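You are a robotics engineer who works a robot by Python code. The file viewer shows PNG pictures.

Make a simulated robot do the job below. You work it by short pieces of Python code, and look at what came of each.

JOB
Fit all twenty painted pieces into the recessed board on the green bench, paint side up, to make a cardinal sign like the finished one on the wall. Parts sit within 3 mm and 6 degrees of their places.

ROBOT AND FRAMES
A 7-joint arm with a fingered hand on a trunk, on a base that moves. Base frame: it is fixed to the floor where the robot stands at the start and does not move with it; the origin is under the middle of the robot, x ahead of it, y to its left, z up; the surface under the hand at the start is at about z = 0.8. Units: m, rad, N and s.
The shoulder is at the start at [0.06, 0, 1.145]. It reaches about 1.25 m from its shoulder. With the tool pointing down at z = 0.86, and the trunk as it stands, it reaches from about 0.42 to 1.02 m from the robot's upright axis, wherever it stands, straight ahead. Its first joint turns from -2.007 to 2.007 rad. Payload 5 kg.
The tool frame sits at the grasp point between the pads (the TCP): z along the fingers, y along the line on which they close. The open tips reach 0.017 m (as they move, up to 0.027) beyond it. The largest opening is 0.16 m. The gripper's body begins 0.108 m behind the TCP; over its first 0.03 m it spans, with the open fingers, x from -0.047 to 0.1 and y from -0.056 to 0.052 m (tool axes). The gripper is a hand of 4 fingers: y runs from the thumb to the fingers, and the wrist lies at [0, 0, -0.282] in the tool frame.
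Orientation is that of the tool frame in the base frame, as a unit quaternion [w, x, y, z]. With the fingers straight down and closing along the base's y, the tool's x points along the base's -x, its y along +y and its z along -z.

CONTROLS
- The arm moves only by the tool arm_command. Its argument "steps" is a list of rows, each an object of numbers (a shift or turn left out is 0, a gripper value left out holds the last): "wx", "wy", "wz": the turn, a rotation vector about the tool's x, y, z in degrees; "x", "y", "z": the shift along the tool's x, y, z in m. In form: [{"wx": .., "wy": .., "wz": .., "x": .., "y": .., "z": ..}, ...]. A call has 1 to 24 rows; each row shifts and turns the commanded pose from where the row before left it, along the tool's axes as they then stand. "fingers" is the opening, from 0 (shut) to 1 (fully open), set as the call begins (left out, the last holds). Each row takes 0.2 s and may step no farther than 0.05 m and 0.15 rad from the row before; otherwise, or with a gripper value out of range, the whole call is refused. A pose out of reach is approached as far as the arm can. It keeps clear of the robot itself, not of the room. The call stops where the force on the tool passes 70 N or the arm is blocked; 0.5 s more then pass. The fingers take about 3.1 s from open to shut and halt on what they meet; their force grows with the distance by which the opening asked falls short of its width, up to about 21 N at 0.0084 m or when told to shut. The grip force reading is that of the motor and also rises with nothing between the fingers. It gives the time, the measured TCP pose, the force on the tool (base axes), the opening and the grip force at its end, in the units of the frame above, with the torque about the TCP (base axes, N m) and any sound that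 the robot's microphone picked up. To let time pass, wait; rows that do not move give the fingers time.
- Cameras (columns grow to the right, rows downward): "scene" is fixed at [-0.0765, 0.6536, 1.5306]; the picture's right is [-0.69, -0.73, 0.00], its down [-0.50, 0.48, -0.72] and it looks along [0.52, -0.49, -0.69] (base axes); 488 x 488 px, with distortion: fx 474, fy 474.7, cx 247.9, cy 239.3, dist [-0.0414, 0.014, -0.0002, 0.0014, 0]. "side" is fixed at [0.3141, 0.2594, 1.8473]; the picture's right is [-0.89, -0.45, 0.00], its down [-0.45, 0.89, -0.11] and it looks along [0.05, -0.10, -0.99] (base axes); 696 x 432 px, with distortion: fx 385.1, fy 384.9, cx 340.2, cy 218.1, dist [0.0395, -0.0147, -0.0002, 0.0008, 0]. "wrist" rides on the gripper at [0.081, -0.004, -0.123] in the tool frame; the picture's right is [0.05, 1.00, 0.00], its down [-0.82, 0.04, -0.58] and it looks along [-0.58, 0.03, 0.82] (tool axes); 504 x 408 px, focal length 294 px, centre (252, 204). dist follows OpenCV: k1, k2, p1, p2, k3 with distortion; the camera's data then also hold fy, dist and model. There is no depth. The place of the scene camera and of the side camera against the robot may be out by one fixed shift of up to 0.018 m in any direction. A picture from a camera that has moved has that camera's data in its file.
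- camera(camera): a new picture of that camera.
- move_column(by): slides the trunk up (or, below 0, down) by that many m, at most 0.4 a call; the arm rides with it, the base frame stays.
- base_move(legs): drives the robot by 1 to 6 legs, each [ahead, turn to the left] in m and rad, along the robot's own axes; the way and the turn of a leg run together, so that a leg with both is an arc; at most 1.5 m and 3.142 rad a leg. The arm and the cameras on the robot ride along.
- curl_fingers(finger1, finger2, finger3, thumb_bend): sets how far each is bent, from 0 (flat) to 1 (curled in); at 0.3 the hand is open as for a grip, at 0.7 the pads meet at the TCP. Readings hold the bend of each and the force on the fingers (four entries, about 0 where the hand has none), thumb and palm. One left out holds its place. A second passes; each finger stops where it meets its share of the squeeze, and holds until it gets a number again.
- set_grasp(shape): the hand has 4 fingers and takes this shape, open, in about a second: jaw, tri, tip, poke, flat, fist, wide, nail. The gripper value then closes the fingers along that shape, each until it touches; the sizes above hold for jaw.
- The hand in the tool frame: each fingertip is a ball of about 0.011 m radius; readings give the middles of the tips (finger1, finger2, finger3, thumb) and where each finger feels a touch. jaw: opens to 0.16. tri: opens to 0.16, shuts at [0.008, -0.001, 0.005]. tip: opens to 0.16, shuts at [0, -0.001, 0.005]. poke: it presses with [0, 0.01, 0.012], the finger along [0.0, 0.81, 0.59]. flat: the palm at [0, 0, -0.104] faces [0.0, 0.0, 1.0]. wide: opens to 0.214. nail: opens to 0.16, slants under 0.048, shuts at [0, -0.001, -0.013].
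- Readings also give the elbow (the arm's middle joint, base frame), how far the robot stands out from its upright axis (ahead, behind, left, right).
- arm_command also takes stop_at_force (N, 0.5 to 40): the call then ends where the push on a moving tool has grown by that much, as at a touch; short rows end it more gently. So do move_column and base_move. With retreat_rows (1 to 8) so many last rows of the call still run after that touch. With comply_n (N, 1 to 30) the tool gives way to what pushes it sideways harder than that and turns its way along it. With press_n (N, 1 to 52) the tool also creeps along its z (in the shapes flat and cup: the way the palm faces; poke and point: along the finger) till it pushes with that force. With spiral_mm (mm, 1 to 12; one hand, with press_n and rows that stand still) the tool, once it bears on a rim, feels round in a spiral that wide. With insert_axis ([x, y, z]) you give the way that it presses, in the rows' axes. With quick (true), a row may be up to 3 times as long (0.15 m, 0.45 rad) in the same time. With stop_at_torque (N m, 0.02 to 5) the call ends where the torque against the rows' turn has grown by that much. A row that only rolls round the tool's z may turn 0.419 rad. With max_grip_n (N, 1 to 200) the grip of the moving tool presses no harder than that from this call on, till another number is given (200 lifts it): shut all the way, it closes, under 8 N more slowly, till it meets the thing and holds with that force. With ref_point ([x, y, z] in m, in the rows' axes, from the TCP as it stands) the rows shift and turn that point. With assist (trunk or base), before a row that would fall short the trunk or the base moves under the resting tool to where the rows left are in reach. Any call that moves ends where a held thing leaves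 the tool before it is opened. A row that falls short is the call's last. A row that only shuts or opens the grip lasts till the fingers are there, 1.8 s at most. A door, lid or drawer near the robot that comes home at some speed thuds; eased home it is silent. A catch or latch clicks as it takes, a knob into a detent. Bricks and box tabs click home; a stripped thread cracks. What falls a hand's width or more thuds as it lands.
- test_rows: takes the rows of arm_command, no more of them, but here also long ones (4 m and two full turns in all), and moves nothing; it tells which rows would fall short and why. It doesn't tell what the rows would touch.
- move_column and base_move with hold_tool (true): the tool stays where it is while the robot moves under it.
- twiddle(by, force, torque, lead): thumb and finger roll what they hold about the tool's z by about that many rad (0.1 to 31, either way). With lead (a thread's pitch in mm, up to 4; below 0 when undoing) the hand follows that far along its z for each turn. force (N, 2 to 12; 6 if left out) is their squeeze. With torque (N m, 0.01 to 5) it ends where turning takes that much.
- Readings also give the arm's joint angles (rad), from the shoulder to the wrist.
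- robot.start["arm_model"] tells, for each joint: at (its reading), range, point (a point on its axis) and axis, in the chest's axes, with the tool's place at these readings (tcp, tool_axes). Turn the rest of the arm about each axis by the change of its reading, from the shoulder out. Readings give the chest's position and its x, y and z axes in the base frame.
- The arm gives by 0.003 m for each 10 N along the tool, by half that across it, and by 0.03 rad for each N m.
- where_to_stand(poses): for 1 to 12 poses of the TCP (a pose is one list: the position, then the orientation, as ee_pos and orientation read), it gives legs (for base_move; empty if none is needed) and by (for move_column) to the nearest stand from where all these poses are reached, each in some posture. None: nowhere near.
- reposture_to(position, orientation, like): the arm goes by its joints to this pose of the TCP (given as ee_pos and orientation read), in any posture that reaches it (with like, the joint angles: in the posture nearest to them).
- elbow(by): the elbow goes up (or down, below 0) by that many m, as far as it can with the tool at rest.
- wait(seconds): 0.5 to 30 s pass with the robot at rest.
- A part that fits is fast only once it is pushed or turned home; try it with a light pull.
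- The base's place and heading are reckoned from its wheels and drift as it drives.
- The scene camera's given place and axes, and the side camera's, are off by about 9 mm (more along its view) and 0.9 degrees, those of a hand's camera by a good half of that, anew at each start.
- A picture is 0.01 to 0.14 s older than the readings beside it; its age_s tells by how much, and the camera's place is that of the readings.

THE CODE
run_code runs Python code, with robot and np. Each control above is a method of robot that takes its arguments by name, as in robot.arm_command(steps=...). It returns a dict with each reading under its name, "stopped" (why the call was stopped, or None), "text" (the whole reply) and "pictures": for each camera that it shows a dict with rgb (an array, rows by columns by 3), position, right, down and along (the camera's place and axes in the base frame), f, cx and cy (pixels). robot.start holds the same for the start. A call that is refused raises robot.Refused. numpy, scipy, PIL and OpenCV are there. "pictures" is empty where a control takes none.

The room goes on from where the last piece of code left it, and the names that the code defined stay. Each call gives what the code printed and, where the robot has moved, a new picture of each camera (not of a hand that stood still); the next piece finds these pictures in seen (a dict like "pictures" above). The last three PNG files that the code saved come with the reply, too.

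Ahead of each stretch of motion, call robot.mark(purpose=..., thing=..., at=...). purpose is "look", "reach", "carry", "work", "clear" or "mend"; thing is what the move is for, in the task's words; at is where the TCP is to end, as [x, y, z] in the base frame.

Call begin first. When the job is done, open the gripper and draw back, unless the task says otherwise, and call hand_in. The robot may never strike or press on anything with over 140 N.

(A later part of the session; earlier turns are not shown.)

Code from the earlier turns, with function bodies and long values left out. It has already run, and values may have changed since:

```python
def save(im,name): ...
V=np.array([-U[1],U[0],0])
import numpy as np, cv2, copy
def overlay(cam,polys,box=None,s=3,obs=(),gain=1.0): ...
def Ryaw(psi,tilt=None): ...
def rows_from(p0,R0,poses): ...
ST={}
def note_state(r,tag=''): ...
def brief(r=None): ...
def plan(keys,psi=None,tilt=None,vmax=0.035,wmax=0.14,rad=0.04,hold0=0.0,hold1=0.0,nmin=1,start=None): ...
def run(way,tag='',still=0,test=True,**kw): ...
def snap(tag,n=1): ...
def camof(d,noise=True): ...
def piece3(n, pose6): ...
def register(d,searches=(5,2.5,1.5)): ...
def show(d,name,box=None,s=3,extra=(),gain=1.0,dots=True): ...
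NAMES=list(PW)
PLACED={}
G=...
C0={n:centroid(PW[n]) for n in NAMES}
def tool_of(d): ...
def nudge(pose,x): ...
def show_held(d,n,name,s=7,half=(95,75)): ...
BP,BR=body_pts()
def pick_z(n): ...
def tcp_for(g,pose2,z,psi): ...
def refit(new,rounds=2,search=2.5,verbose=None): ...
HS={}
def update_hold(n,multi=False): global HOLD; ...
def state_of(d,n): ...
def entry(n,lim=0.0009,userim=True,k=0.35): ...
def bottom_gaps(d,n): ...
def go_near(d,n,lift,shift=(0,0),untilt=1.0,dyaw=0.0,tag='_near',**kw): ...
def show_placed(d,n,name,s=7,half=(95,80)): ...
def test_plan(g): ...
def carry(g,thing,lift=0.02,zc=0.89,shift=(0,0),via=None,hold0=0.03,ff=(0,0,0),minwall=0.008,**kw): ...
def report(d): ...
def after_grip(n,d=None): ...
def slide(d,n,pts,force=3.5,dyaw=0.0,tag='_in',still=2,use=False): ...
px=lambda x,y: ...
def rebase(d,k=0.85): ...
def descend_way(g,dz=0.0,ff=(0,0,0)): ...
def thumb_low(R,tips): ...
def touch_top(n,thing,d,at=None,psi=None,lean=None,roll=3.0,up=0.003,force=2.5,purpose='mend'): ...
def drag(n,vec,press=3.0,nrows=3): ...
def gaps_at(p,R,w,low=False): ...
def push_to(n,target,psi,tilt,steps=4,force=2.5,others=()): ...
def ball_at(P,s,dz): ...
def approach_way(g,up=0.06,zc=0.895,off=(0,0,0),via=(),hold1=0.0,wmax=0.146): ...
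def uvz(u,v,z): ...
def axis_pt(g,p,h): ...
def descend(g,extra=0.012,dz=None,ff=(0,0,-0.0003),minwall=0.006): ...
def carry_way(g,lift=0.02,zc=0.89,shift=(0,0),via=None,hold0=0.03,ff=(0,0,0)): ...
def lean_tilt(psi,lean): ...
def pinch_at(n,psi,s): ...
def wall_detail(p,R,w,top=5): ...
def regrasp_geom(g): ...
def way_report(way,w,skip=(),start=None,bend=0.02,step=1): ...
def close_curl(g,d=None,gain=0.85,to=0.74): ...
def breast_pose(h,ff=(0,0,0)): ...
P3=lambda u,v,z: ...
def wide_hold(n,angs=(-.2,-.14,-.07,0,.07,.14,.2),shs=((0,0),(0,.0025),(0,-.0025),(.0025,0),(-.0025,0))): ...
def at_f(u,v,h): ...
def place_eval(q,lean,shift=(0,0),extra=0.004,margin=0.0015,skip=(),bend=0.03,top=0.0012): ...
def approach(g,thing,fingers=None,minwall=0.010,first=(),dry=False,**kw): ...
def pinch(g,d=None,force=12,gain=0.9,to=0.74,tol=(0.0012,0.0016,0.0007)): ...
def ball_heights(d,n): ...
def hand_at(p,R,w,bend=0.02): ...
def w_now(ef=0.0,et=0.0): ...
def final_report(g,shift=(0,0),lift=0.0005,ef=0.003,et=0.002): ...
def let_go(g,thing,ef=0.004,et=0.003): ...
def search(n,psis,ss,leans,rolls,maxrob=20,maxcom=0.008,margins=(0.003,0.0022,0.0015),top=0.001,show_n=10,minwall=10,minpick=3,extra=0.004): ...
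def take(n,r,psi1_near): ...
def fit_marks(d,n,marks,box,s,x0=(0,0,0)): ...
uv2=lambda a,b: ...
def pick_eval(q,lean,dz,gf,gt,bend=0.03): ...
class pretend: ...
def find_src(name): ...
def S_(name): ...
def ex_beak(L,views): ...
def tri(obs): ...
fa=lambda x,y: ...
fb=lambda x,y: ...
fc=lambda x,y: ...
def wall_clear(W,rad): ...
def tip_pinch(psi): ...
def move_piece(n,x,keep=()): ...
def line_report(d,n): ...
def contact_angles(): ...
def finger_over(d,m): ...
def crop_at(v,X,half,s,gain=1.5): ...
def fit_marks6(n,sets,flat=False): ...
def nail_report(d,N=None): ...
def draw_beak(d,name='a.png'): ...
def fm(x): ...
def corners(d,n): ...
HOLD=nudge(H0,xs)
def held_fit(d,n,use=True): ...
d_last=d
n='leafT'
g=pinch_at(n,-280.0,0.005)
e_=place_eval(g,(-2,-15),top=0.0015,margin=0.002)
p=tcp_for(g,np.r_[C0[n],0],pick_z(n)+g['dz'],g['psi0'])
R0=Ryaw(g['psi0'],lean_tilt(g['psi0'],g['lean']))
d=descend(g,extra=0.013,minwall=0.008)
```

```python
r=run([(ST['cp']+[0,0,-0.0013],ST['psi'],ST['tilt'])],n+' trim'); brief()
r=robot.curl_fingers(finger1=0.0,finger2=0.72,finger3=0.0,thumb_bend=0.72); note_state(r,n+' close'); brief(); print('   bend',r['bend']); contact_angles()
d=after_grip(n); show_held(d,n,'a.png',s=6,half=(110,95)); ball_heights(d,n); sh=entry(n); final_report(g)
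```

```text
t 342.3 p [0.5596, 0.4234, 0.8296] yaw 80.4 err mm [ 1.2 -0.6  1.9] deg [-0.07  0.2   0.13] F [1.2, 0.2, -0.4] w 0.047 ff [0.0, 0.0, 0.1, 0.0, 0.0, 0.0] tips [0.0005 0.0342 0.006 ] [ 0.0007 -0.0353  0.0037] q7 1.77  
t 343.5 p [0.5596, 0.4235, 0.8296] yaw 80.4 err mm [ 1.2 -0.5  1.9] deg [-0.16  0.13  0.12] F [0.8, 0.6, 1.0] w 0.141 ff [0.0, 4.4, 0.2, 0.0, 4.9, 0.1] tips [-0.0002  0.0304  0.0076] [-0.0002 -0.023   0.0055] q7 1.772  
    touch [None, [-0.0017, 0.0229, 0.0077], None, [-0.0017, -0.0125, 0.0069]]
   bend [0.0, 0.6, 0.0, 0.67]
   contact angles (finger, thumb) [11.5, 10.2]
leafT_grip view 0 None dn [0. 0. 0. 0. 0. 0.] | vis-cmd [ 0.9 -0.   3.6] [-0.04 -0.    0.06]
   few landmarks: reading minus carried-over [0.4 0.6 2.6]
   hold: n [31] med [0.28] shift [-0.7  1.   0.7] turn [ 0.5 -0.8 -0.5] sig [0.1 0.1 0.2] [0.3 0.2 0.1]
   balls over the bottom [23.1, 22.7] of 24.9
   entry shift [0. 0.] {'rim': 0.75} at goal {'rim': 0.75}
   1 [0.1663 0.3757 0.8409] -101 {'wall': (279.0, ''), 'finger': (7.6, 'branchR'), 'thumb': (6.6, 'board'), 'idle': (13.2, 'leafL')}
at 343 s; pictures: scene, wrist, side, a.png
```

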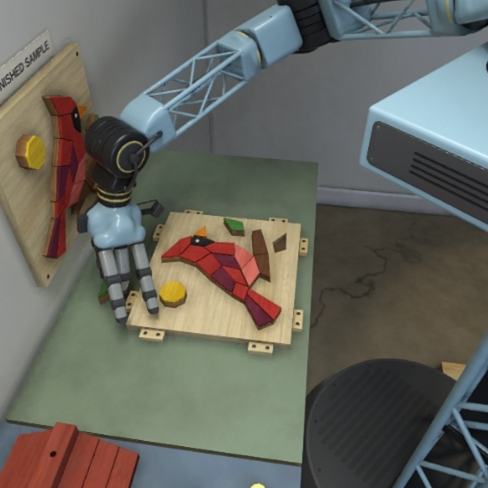

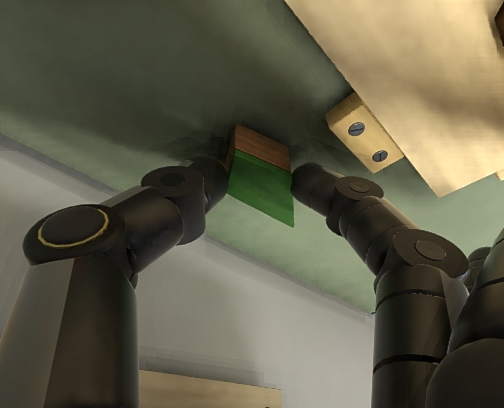

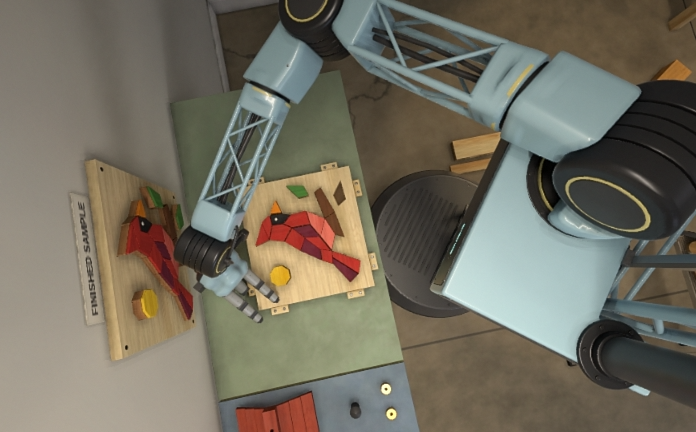

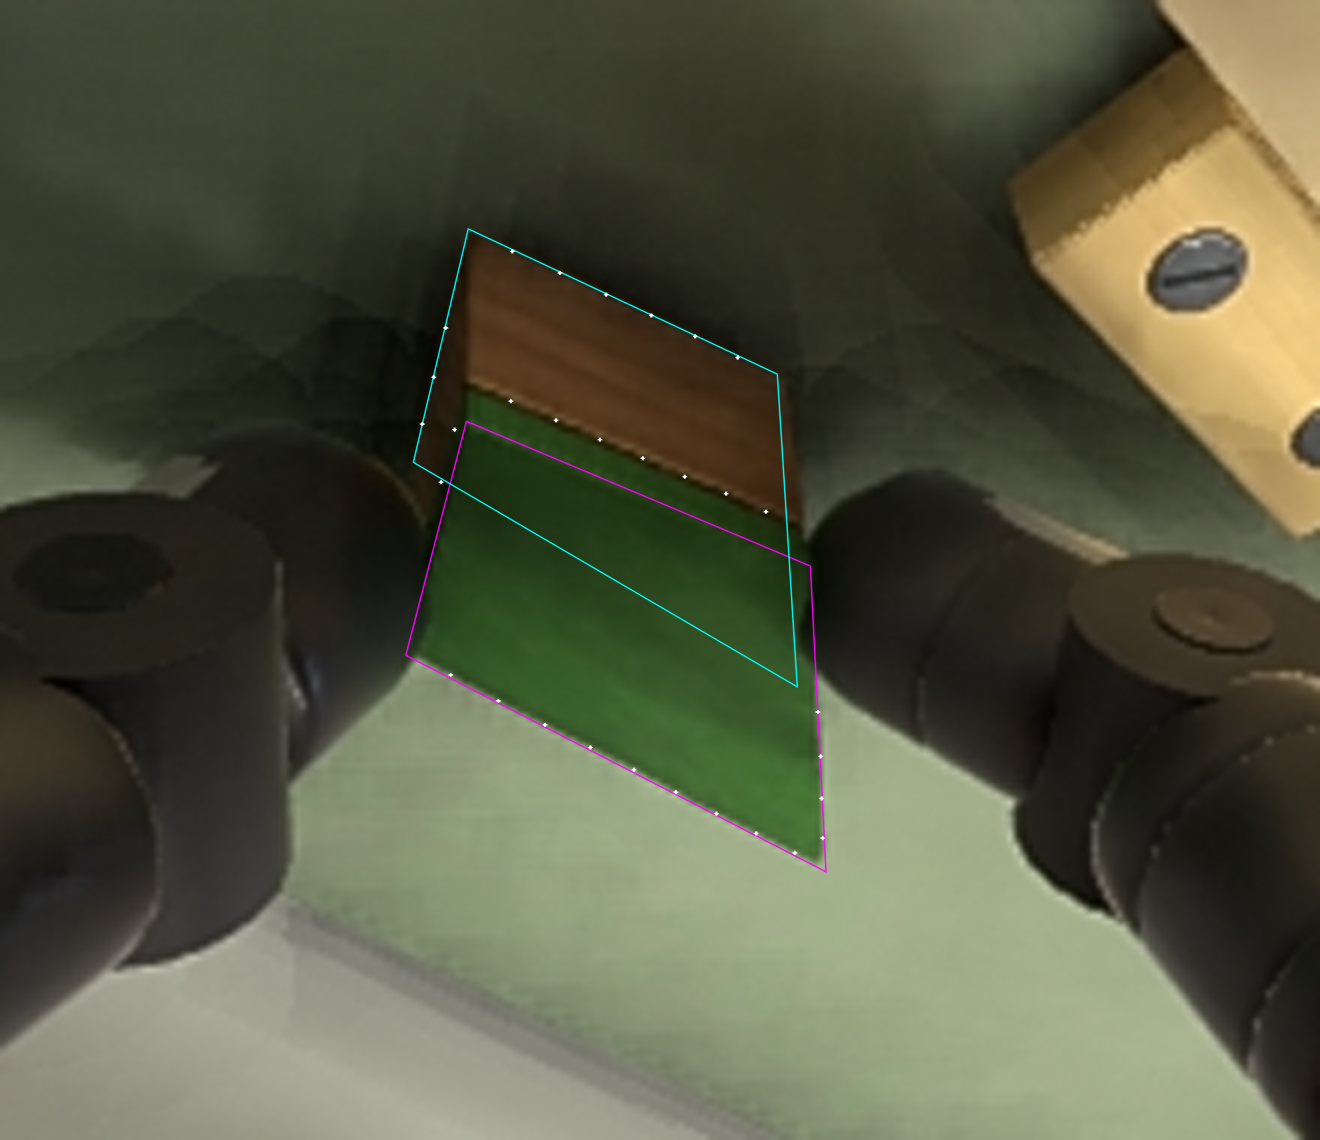

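```python
pp,way=carry_way(g,0.0115,0.888,sh,None,0.06); way_report(way,w_now(),skip=(n,),step=2)
d=carry(g,'green leaf (lower)',lift=0.0115,shift=sh,zc=0.888,hold0=0.06); contact_angles(); L=refit([d],rounds=1); update_hold(n); state_of(d,n); bottom_gaps(d,n); show_held(d,n,'a.png',s=6,half=(110,95))
```

```text
1 [0.0227 0.7001 0.8315] -280 {'wall': (13.7, ''), 'finger': (13.2, 'cleat'), 'thumb': (52.1, 'cleat'), 'idle': (10.4, 'board')}
   3 [0.0309 0.6829 0.8721] -280 {'wall': (19.5, ''), 'finger': (27.1, 'cleat'), 'thumb': (56.1, 'cleat'), 'idle': (23.3, 'sun')}
   5 [0.0433 0.6551 0.8879] -267 {'wall': (33.8, ''), 'finger': (48.9, 'sun'), 'thumb': (63.9, 'board'), 'idle': (44.7, 'sun')}
   7 [0.0554 0.6276 0.888 ] -251 {'wall': (47.8, ''), 'finger': (40.6, 'sun'), 'thumb': (54.0, 'crest'), 'idle': (45.2, 'wingM')}
   9 [0.0675 0.6001 0.888 ] -235 {'wall': (67.7, ''), 'finger': (41.9, 'sun'), 'thumb': (42.8, 'crest'), 'idle': (44.4, 'wingD')}
   11 [0.0796 0.5726 0.888 ] -219 {'wall': (113.3, ''), 'finger': (34.8, 'cheek'), 'thumb': (41.5, 'crest'), 'idle': (45.9, 'breast')}
   13 [0.0917 0.5451 0.888 ] -203 {'wall': (143.7, ''), 'finger': (35.4, 'cheek'), 'thumb': (40.6, 'cheek'), 'idle': (51.3, 'leafL')}
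   15 [0.1039 0.5176 0.888 ] -187 {'wall': (170.1, ''), 'finger': (36.9, 'breast'), 'thumb': (38.3, 'cheek'), 'idle': (53.8, 'leafL')}
   17 [0.116 0.49  0.888] -171 {'wall': (178.2, ''), 'finger': (38.3, 'breast'), 'thumb': (38.0, 'back'), 'idle': (60.8, 'leafL')}
   19 [0.1281 0.4625 0.888 ] -155 {'wall': (191.4, ''), 'finger': (40.4, 'breast'), 'thumb': (37.1, 'wingD'), 'idle': (69.9, 'leafL')}
   21 [0.1402 0.435  0.888 ] -139 {'wall': (211.0, ''), 'finger': (42.9, 'branchR'), 'thumb': (37.8, 'belly1'), 'idle': (75.3, 'leafL')}
   23 [0.1523 0.4075 0.888 ] -123 {'wall': (237.4, ''), 'finger': (42.8, 'branchR'), 'thumb': (38.5, 'branchR'), 'idle': (71.7, 'leafL')}
   25 [0.1638 0.3814 0.8817] -108 {'wall': (269.9, ''), 'finger': (38.5, 'branchR'), 'thumb': (40.8, 'branchR'), 'idle': (55.5, 'leafL')}
   27 [0.1663 0.3757 0.8559] -101 {'wall': (278.5, ''), 'finger': (17.5, 'branchR'), 'thumb': (21.7, 'board'), 'idle': (25.2, 'leafL')}
   29 [0.1663 0.3757 0.8519] -101 {'wall': (279.0, ''), 'finger': (14.8, 'branchR'), 'thumb': (17.7, 'board'), 'idle': (21.7, 'leafL')}
   path of 29 rows, opening 34: fingers-wall 19 (row 1), body-wall 14 (row 1), things 15.8 (branchR, row 29)
t 350.0 p [0.3987, 0.1052, 0.8536] yaw -100.6 err mm [ 2.1 -2.   1.7] deg [0.09 0.27 0.13] F [0.8, -0.7, -0.7] w 0.139 ff [0.1, 5.7, 0.0, 0.1, 5.6, 0.1] tips [0.0001 0.032  0.0074] [-0.0009 -0.0206  0.0063] q7 -0.906  
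    touch [None, [-0.002, 0.0247, 0.0078], None, [-0.0016, -0.0118, 0.0067]]
   bend [0.0, 0.59, 0.0, 0.67]
leafT_hover view 124 0.34 dn [ 0.  -0.4 -0.3 -0.  -0.1  1.6] | vis-cmd [ 2.5 -0.8  2.7] [0.03 0.09 0.13]
   last picture alone: n [23] med [0.52] shift [0.21 1.63 0.19] turn [ 0.1 -0.  -0.6]
   hold: n [31, 6] med [0.29, 1.94] shift [-0.5  0.9  0.4] turn [ 0.4 -0.5 -0.3] sig [0.1 0.1 0.2] [0.3 0.2 0.1]
   OFF mm [ 2.55 -0.4 ] yaw 0.02 tilt [ 0.3 -0.1] height 14.4 | view sig [0.09 0.1  0.05]
   contact angles (finger, thumb) [17.3, 4.0]
he [ 0.0005  0.0035  0.0036  0.0029  0.0042 -0.0016] [0.0001 0.0001 0.0002 0.0003 0.0004 0.0004]
zt [0.801] zb [0.8173] dep [0.0059] tp [0.0046] bias [0.1637]
leafT_hover [ 0.1 -0.4 -0.2 -0.3 -0.1  1.4] 125 0.25
gaps [0.0007] [0.0001] worst shape [(1.1, 'bird'), (1.3, 'wingR'), (1.4, 'breast'), (1.6, 'cheek')]
   hold: n [31, 6] med [0.29, 1.96] shift [-0.6  0.9  0.4] turn [ 0.4 -0.5 -0.3] sig [0.1 0.1 0.2] [0.3 0.2 0.1]
   OFF mm [ 2.58 -0.42] yaw 0.02 tilt [ 0.3 -0.1] height 14.4 | view sig [0.09 0.1  0.05]
   gaps of the bottom {'rim': -1.82}
at 350 s; pictures: scene, wrist, side, a.png
```

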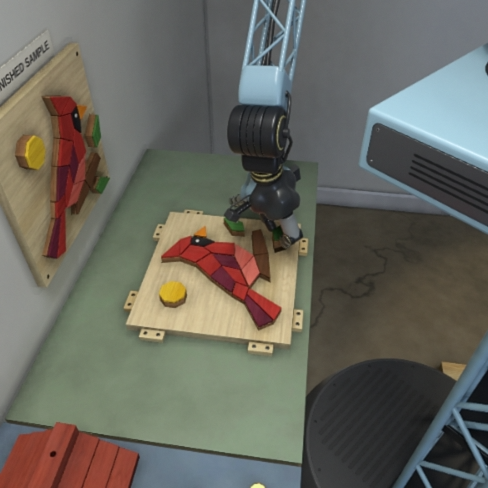

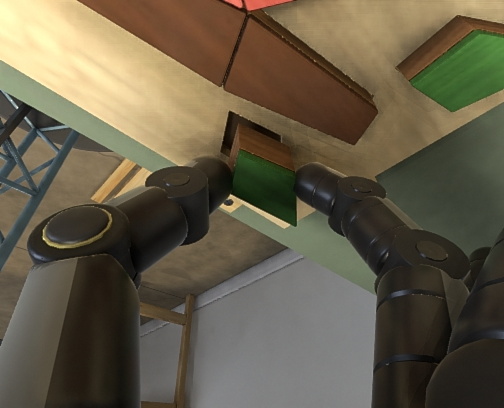

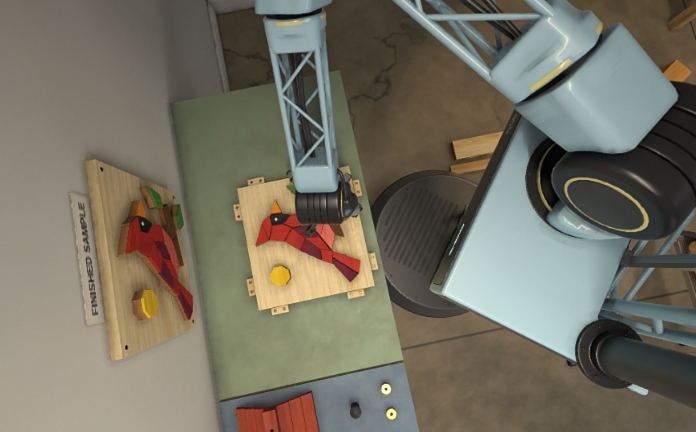

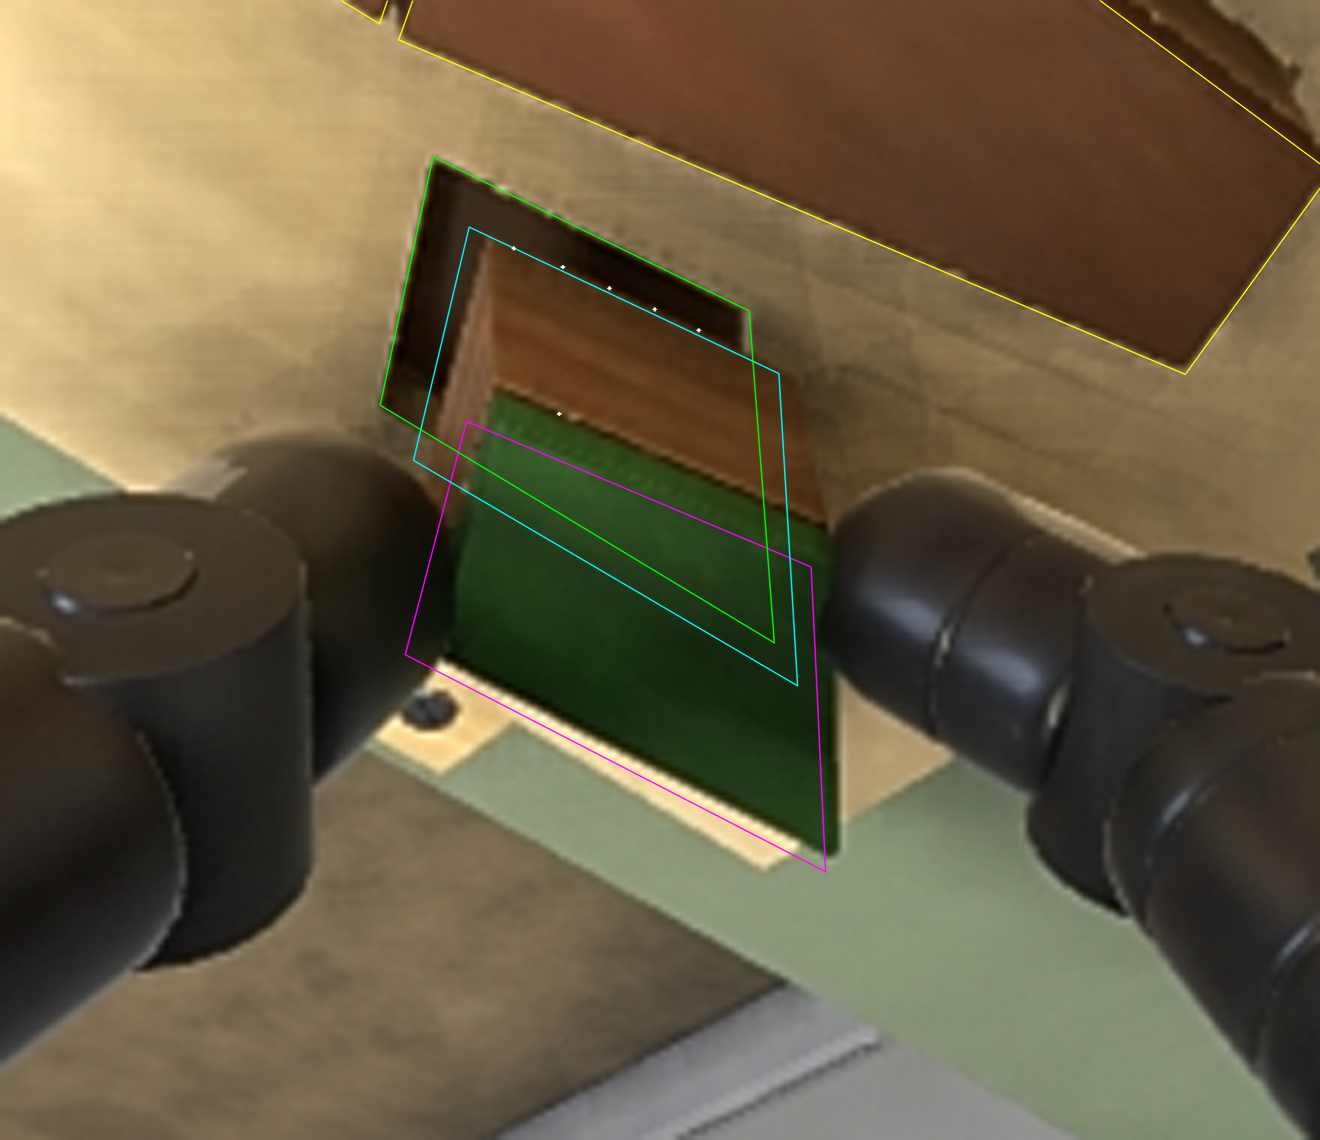

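```python
HS.update(views=[d],h0=nudge(HOLD,np.array([0,0.0018,0,0,0,0])),x=np.zeros(6)); update_hold(n,True); state_of(d,n); bottom_gaps(d,n); corners(d,n); ball_heights(d,n); show_held(d,n,'a.png',s=6,half=(110,95))
```

```text
hold: n [25] med [0.21] shift [-0.3  0.3  0.8] turn [2.  0.1 0. ] sig [0.2 0.1 0.3] [0.4 0.3 0.2]
   OFF mm [ 3.76 -1.1 ] yaw -0.50 tilt [0.7 1.8] height 13.8 | view sig [0.09 0.1  0.05]
   gaps of the bottom {'rim': -3.07}
   bottom corners over the floor [13.5 14.6 14.6 13. ] from their places (u,v) [[3.4, 2.2], [3.3, 2.5], [3.1, 2.4], [3.1, 1.9]]
   balls over the bottom [24.2, 21.4] of 24.9
at 350 s; pictures: a.png
```

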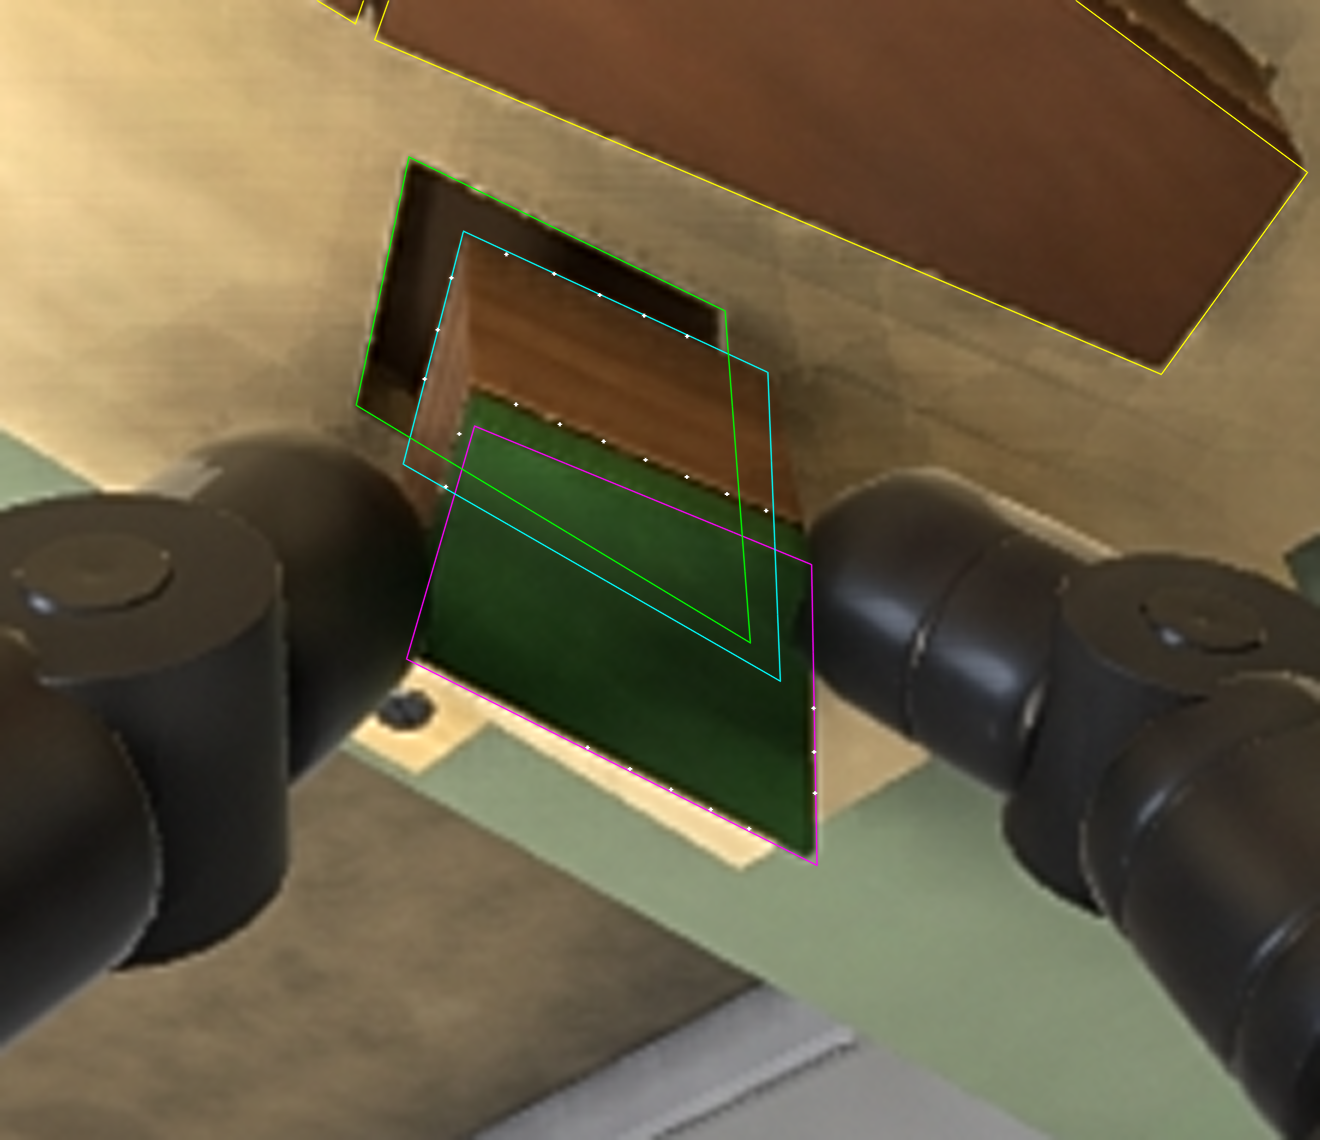

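```python
d=go_near(d,n,0.0082,sh,untilt=0.6,stop_at_force=4); corners(d,n); contact_angles(); show_held(d,n,'a.png',s=6,half=(110,95))
```

```text
t 351.0 p [0.3951, 0.1078, 0.8469] yaw -100.0 err mm [ 2.9 -0.6  0.9] deg [0.05 0.17 0.18] F [-0.6, 0.5, -0.7] w 0.139 ff [0.1, 5.7, 0.0, 0.0, 5.6, 0.0] tips [0.0001 0.032  0.0074] [-0.0009 -0.0206  0.0063] q7 -0.869  
    touch [None, [-0.0019, 0.0245, 0.0082], None, [-0.0023, -0.0102, 0.007]]
leafT_near view 119 0.25 dn [ 0.7  0.4 -0.  -1.5 -1.5 -0.4] | vis-cmd [ 2.8 -0.3  1. ] [0.06 0.1  0.14]
   last picture alone: n [20] med [0.14] shift [0.01 0.   0.  ] turn [0.  0.  0.1]
   hold: n [25, 20] med [0.18, 0.09] shift [-0.3  0.3  0.8] turn [2.2 0.1 0.1] sig [0.1 0.  0.3] [0.3 0.2 0.1]
   OFF mm [0.27 0.51] yaw -0.08 tilt [0.4 0.8] height 6.6 | view sig [0.08 0.09 0.06]
   gaps of the bottom {'rim': 0.2}
   tips over the board (finger, thumb) [12.8, 8.9]
   bottom corners over the floor [6.4 6.9 6.9 6.2] from their places (u,v) [[-0.2, 0.5], [-0.2, 0.6], [-0.3, 0.6], [-0.3, 0.5]]
   contact angles (finger, thumb) [16.3, 8.5]
at 351 s; pictures: scene, wrist, side, a.png
```

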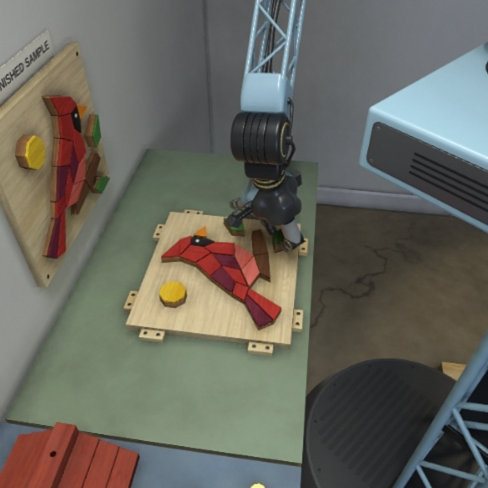

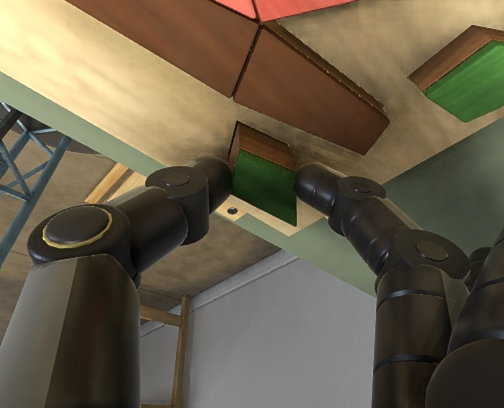

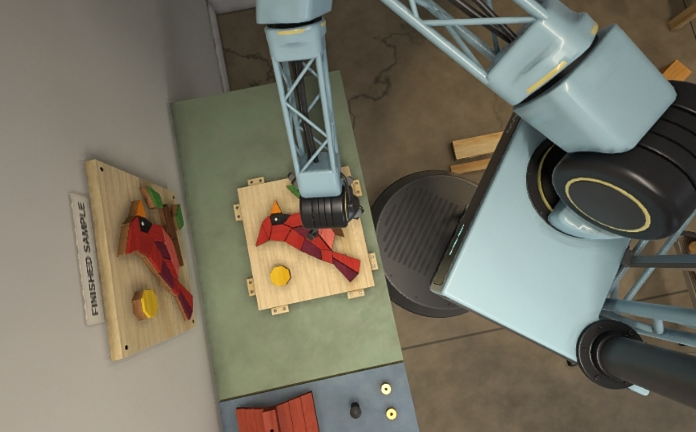

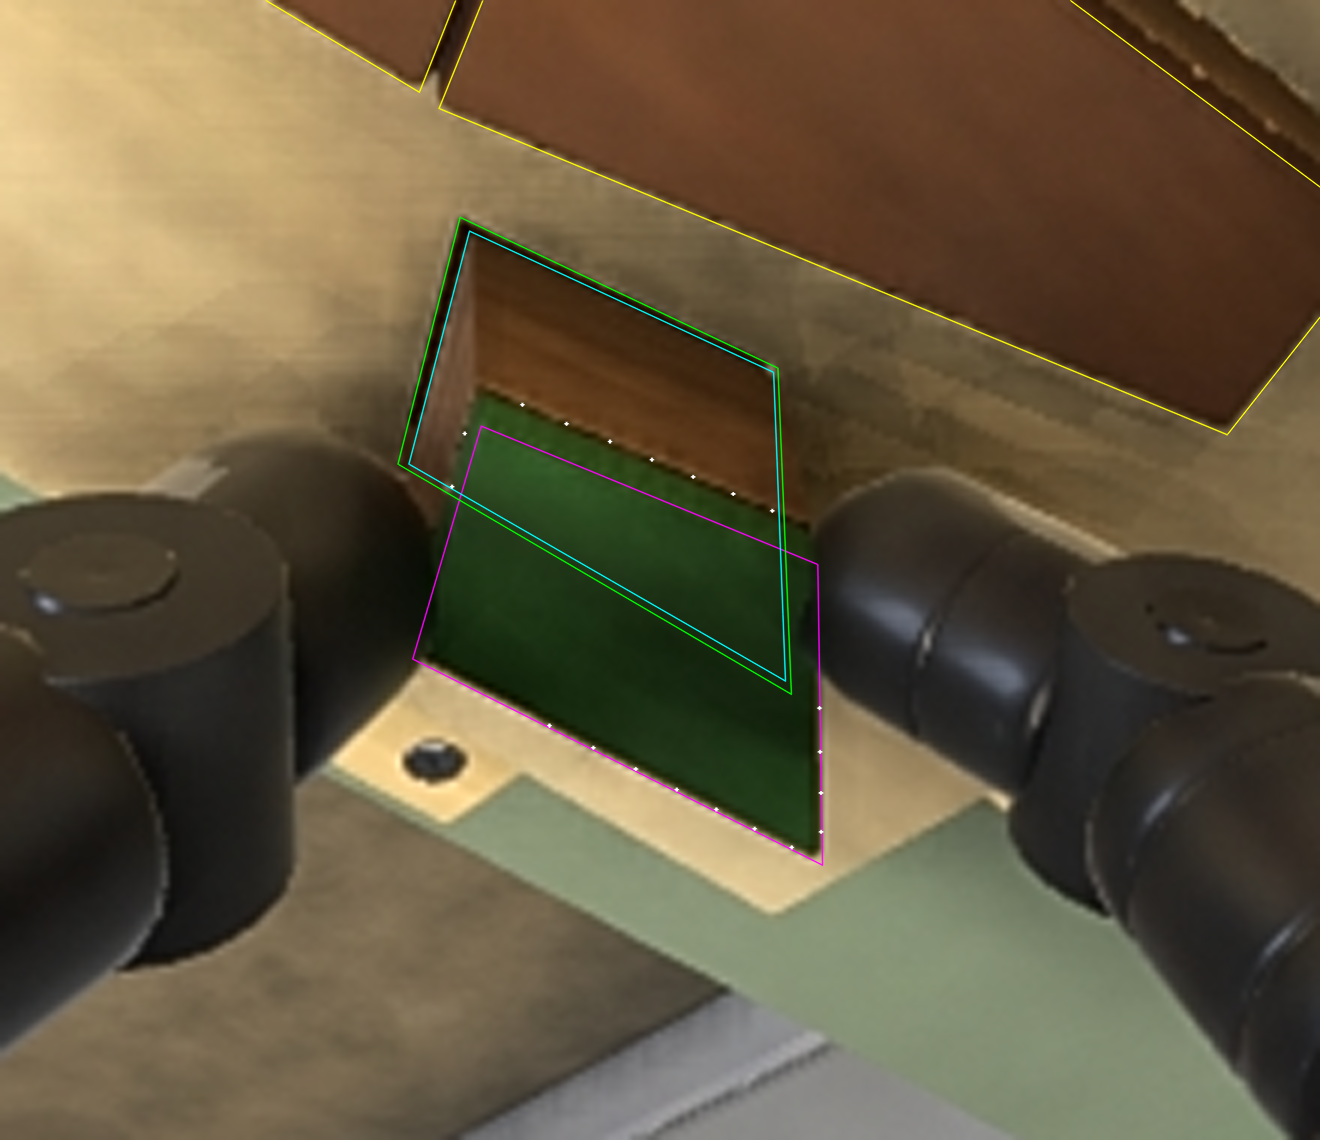

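```python
d=slide(d,n,[(0.1,0.2,5.6),(0.1,0.2,3.6),(0.1,0.2,2.0)],force=3,still=1); corners(d,n); show_held(d,n,'a.png',s=6,half=(110,95))
```

```text
t 352.0 p [0.3931, 0.1063, 0.8438] yaw -100.0 err mm [ 1.  -1.8  2.4] deg [0.14 0.24 0.09] F [1.0, -1.3, 0.0] w 0.139 ff [0.1, 5.8, 0.0, 0.1, 5.3, 0.0] tips [0.0001 0.032  0.0074] [-0.0009 -0.0206  0.0063] q7 -0.864  
    touch [None, [-0.0023, 0.0237, 0.0082], None, [-0.0027, -0.0104, 0.0075]]
   mean force None
leafT_in view 117 0.26 dn [ 0.1 -0.7  0.1 -0.7 -1.3  2.8] | vis-cmd [1.8 0.1 2.4] [0.06 0.09 0.07]
   last picture alone: n [19] med [0.26] shift [-0.05  0.25 -0.02] turn [ 0.  -0.3  0.1]
   OFF mm [-0.92  0.65] yaw -0.06 tilt [0.4 0.8] height 3.4 | view sig [0.08 0.08 0.06]
   gaps of the bottom {'rim': -0.31}
   tips over the board (finger, thumb) [9.6, 5.7]
   bottom corners over the floor [3.3 3.7 3.7 3. ] from their places (u,v) [[-1.1, -0.3], [-1.1, -0.3], [-1.1, -0.3], [-1.1, -0.3]]
at 352 s; pictures: scene, wrist, side, a.png
```

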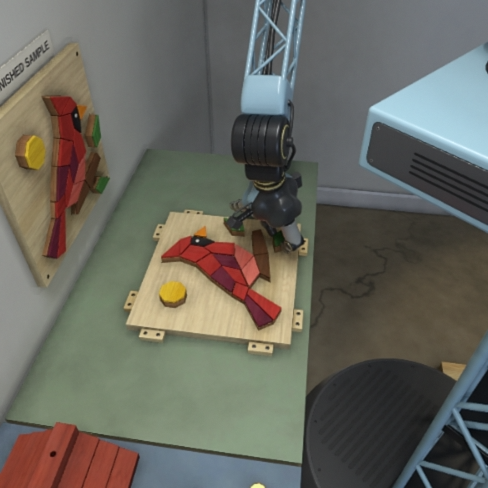

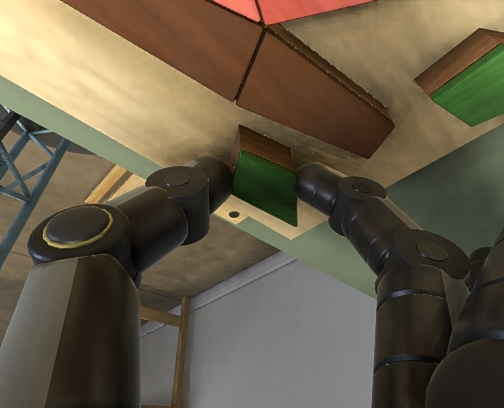

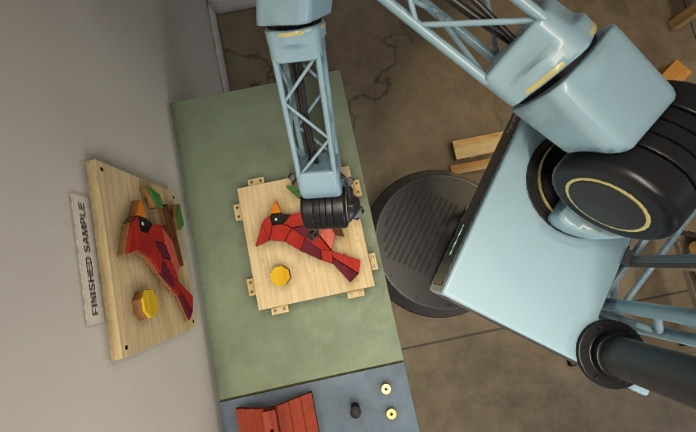

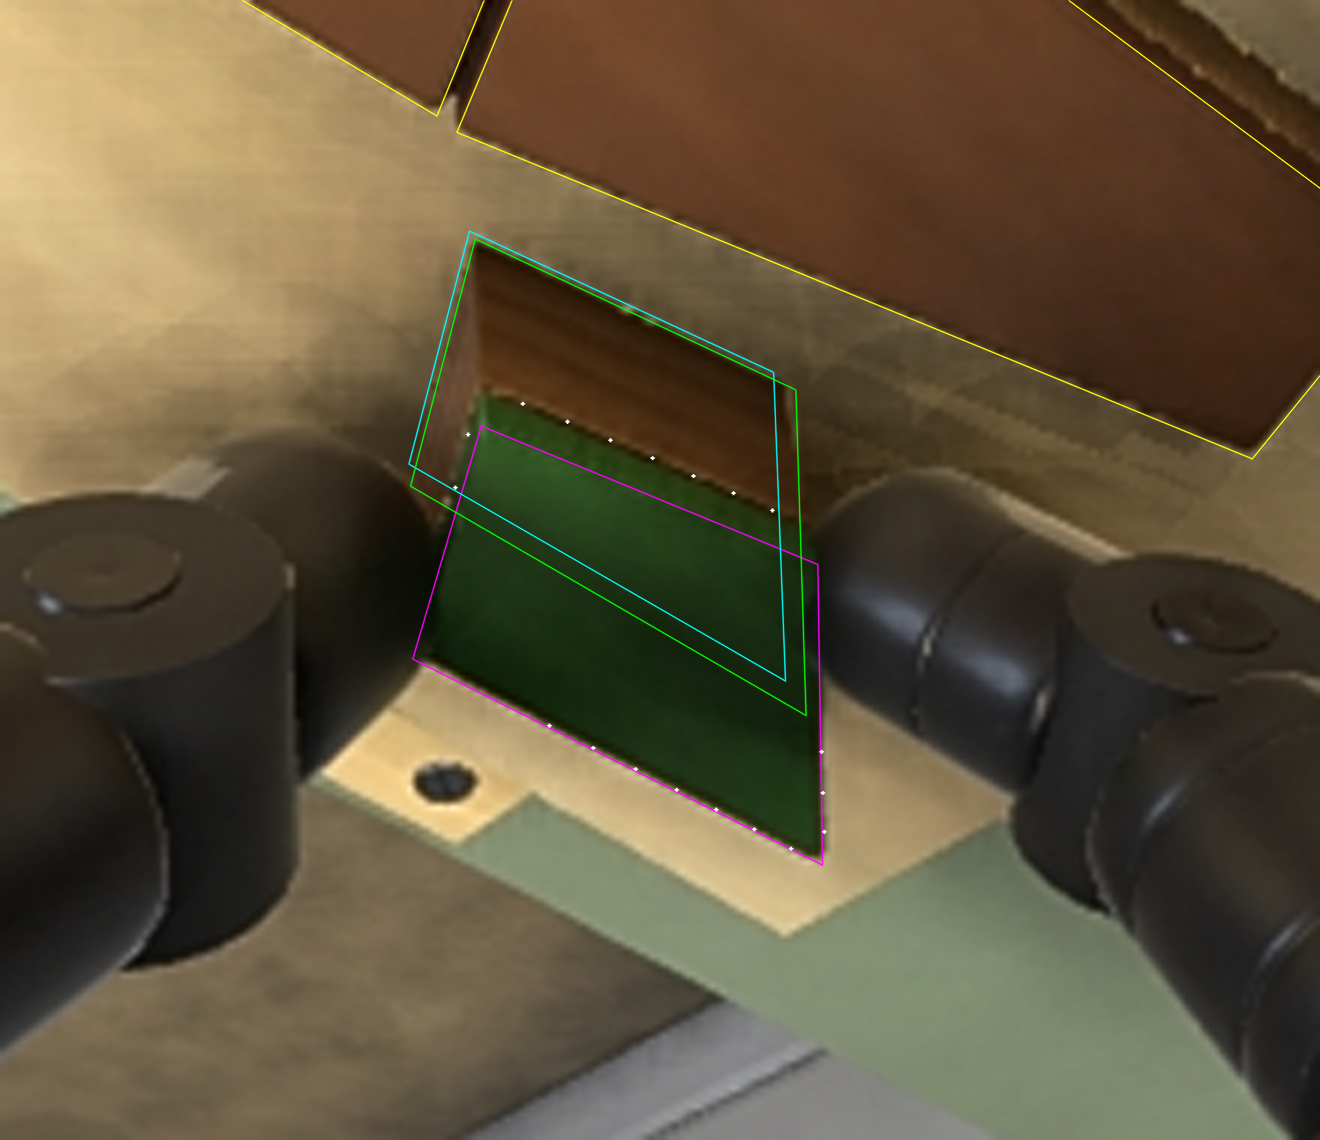

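```python
d=let_go(g,'green leaf (lower)',ef=0.0035,et=0.004); show_placed(d,n,'a.png',s=6,half=(110,95))
```

```text
bends asked 0.575 0.641
t 353.3 p [0.393, 0.1063, 0.8439] yaw -100.0 err mm [ 0.9 -1.8  2.5] deg [0.14 0.24 0.09] F [-0.6, -0.4, 0.3] w 0.1433 ff [0.1, 0.0, 0.1, 0.0, 0.1, 0.0] tips [0.0005 0.0352 0.0067] [ 0.0002 -0.0248  0.0039] q7 -0.864  
   bend [0.0, 0.57, 0.0, 0.64]
leafT_free view 116 0.26 dn [-0.  -0.7  0.  -0.9 -1.1  2.8] | vis-cmd [1.7 0.1 2.6] [0.06 0.09 0.07]
   free fit: n 26 med 0.22 off [-0.68  0.35] yaw -0.42 tilt [-0.1  0.6] height 0.1 sig [0.  0.4 0.4] [0.4 0.5 0.2]
   flat fit: n 26 med 0.41 off [-0.45  0.23] yaw -0.32 sig [0.04 0.07]
   gaps {'rim': 0.26}
at 353 s; pictures: scene, wrist, side, a.png
```

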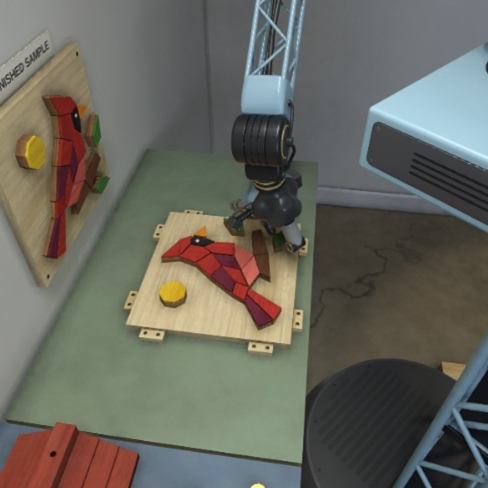

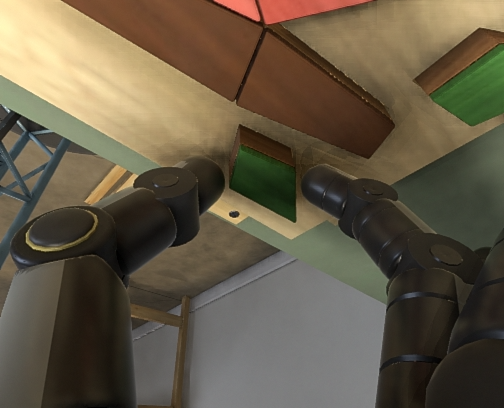

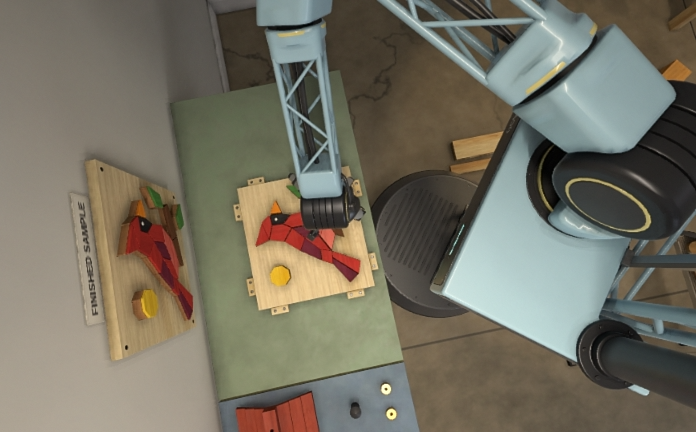

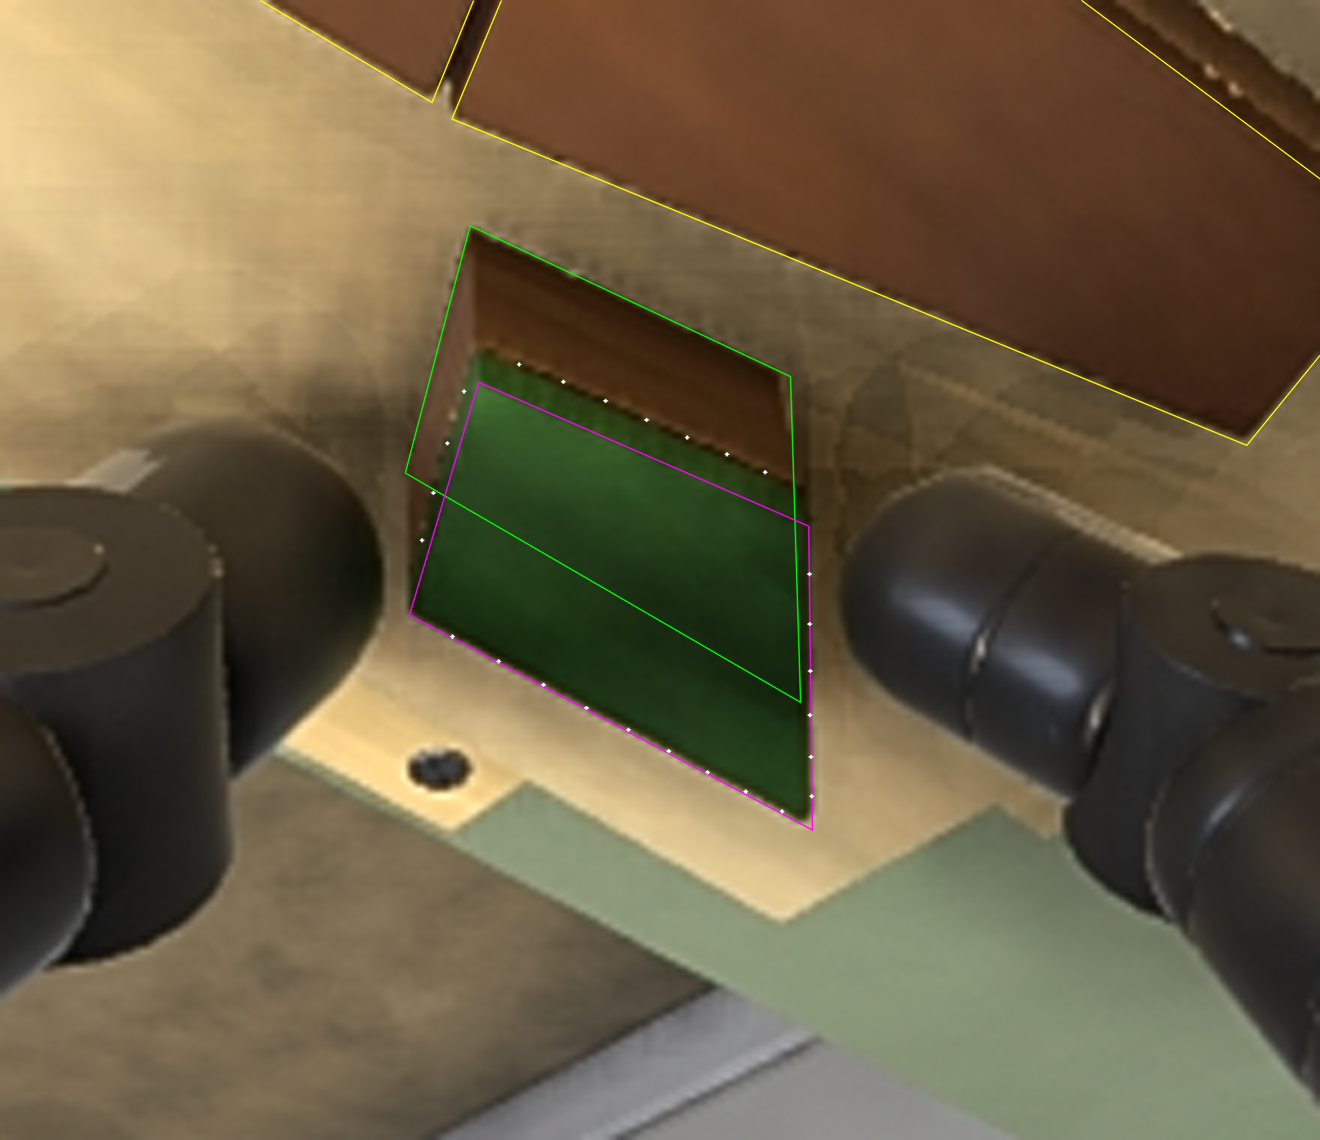

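```python
L=refit([d],rounds=1); rebase(d); d_last=d
allv=np.vstack([piece3(m,PLACED[m]) for m in NAMES]); pv,Rv=tool_of(d); cam0=camof(d); Rc=Rv.T@cam0.R; pc=Rv.T@(cam0.pos-pv)
def proj_from(p,R):
    X=(allv-(p+R@pc))@(R@Rc); return np.c_[252+294*X[:,0]/X[:,2],204+294*X[:,1]/X[:,2]]
for psi,lean,u,v,z in ((-100,12,0.06,0.50,0.99),(-100,12,0.08,0.48,0.99),(-100,8,0.07,0.49,0.99),(-100,15,0.09,0.47,0.98),(-100,15,0.10,0.45,0.99)):
    p=uvz(u,v,z); R=Ryaw(psi,lean_tilt(psi,(0,lean))); q=proj_from(p,R); print(psi,lean,u,v,z,np.round(q.min(0)),np.round(q.max(0)),'x range below row 150',np.round([q[q[:,1]>150,0].min(),q[q[:,1]>150,0].max()]))
```

```text
he [ 0.0005  0.0035  0.0036  0.0028  0.0042 -0.0016] [0.0001 0.0001 0.0002 0.0003 0.0004 0.0004]
zt [0.801] zb [0.8173] dep [0.0059] tp [0.0046] bias [0.1627]
leafT_free [ 0.  -0.7  0.  -1.1 -1.2  2.5] 138 0.25
gaps [0.0007] [0.0001] worst shape [(1.1, 'bird'), (1.3, 'wingR'), (1.4, 'breast'), (1.6, 'cheek')]
-100 12 0.06 0.5 0.99 [92. -8.] [375. 300.] x range below row 150 [ 93. 368.]
-100 12 0.08 0.48 0.99 [ 85. -51.] [380. 282.] x range below row 150 [107. 372.]
-100 8 0.07 0.49 0.99 [ 86. -50.] [381. 277.] x range below row 150 [110. 372.]
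-100 15 0.09 0.47 0.98 [ 78. -63.] [384. 287.] x range below row 150 [100. 377.]
-100 15 0.1 0.45 0.99 [ 87. -91.] [390. 266.] x range below row 150 [180. 375.]
at 353 s; pictures: none, as the robot has not moved
```

```python
psi,lean=-100,14; pF=uvz(0.045,0.51,1.0); q=proj_from(pF,Ryaw(psi,lean_tilt(psi,(0,lean)))); print(np.round(q.min(0)),np.round(q.max(0)))
cp=ST['cp'].copy(); back=-ST['cR'][:,2]
w1=[(cp+[0,0,0.006],ST['psi'],ST['tilt']),(cp+[0,0,0.02]+back*0.002,ST['psi'],ST['tilt']),(cp+[0,0,0.03]+back*0.006,ST['psi'],ST['tilt'])]
w2=plan([w1[-1][0]+[0,0,0.05],pF],psi=psi,tilt=lean_tilt(psi,(0,lean)),vmax=0.03,hold0=0.03,rad=0.04,start=w1[-1])
way_report(w1,w_now()); way_report(w2,0.12,start=w1[-1],step=2)
tx=robot.test_rows(steps=rows_from(ST['cp'],ST['cR'],[(p_,Ryaw(a,t)) for p_,a,t in w1+w2]))['text']; print(tx)
assert tx.startswith('every row')
robot.mark(purpose='clear',thing='finished cardinal sign',at=[float(v) for v in pF])
r=run(w1,'rise',test=False); brief()
r=run(w2,'draw back',still=1,test=False,fingers=1.0,max_grip_n=200); brief(); print(r['bend'],r['shape'])
d=snap('final',6); register(d,(6,3,1.5)); report(d); show(d,'a.png',s=3,dots=False); save(overlay(camof(d),[],None,3,(),1.1),'b.png')
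```

```text
[105.  28.] [371. 313.]
   1 [0.1636 0.3739 0.8496] -100 {'wall': (285.1, ''), 'finger': (1.1, 'leafT'), 'thumb': (3.9, 'leafT'), 'idle': (15.9, 'leafL')}
   2 [0.1632 0.3742 0.8656] -100 {'wall': (284.9, ''), 'finger': (6.4, 'leafT'), 'thumb': (7.6, 'leafT'), 'idle': (23.4, 'leafL')}
   3 [0.1623 0.3748 0.8794] -100 {'wall': (284.3, ''), 'finger': (19.9, 'leafT'), 'thumb': (19.5, 'leafT'), 'idle': (37.7, 'leafL')}
   1 [0.1622 0.375  0.8955] -100 {'wall': (284.1, ''), 'finger': (41.0, 'branchR'), 'thumb': (46.3, 'board'), 'idle': (51.6, 'leafL')}
   3 [0.1419 0.3984 0.9414] -100 {'wall': (262.5, ''), 'finger': (82.4, 'leafL'), 'thumb': (90.2, 'board'), 'idle': (95.3, 'leafL')}
   5 [0.1064 0.4393 0.9631] -100 {'wall': (222.9, ''), 'finger': (105.5, 'leafL'), 'thumb': (106.0, 'branchL'), 'idle': (127.1, 'beak')}
   7 [0.0708 0.4803 0.9845] -100 {'wall': (183.4, ''), 'finger': (126.1, 'mask'), 'thumb': (127.8, 'wingR'), 'idle': (145.6, 'leafL')}
   9 [0.045 0.51  1.   ] -100 {'wall': (154.8, ''), 'finger': (145.7, 'cheek'), 'thumb': (149.1, 'wingM'), 'idle': (157.7, 'forehead')}
every row is in reach
fingertips at the last pose, as now bent (base frame): [[0.555, 0.288, 1.024], [0.46, 0.281, 0.993], [0.543, 0.231, 1.008], [0.4, 0.29, 0.996]]
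t 354.3 p [0.3929, 0.1074, 0.8787] yaw -100.0 err mm [-0.5 -2.3 -0.7] deg [0.1  0.15 0.02] F [-0.2, 0.2, 0.8] w 0.1421 ff [0.1, 0.0, 0.0, 0.0, 0.0, 0.1] tips [0.0005 0.0352 0.0067] [ 0.0005 -0.0245  0.0039] q7 -0.878  
t 356.8 p [0.4269, 0.2855, 1.0] yaw -100.1 err mm [ 2.2 -0.5  0. ] deg [-0.38  0.04 -0.05] F [-0.5, 0.4, 0.2] w 0.16 ff [0.1, 0.1, 0.1, 0.0, 0.0, 0.0] tips [0.0003 0.0909 0.0056] [-0.0005 -0.0934  0.0041] q7 -0.911  
[0.01, 0.3, 0.02, 0.3] tip
final view 204 0.6 dn [-0.3 -0.5  0.8  0.1 -0.4  0.5] | vis-cmd [ 1.9 -0.4  0.4] [-0.37 -0.08 -0.04]
at 357 s; pictures: scene, wrist, side, a.png, b.png
```

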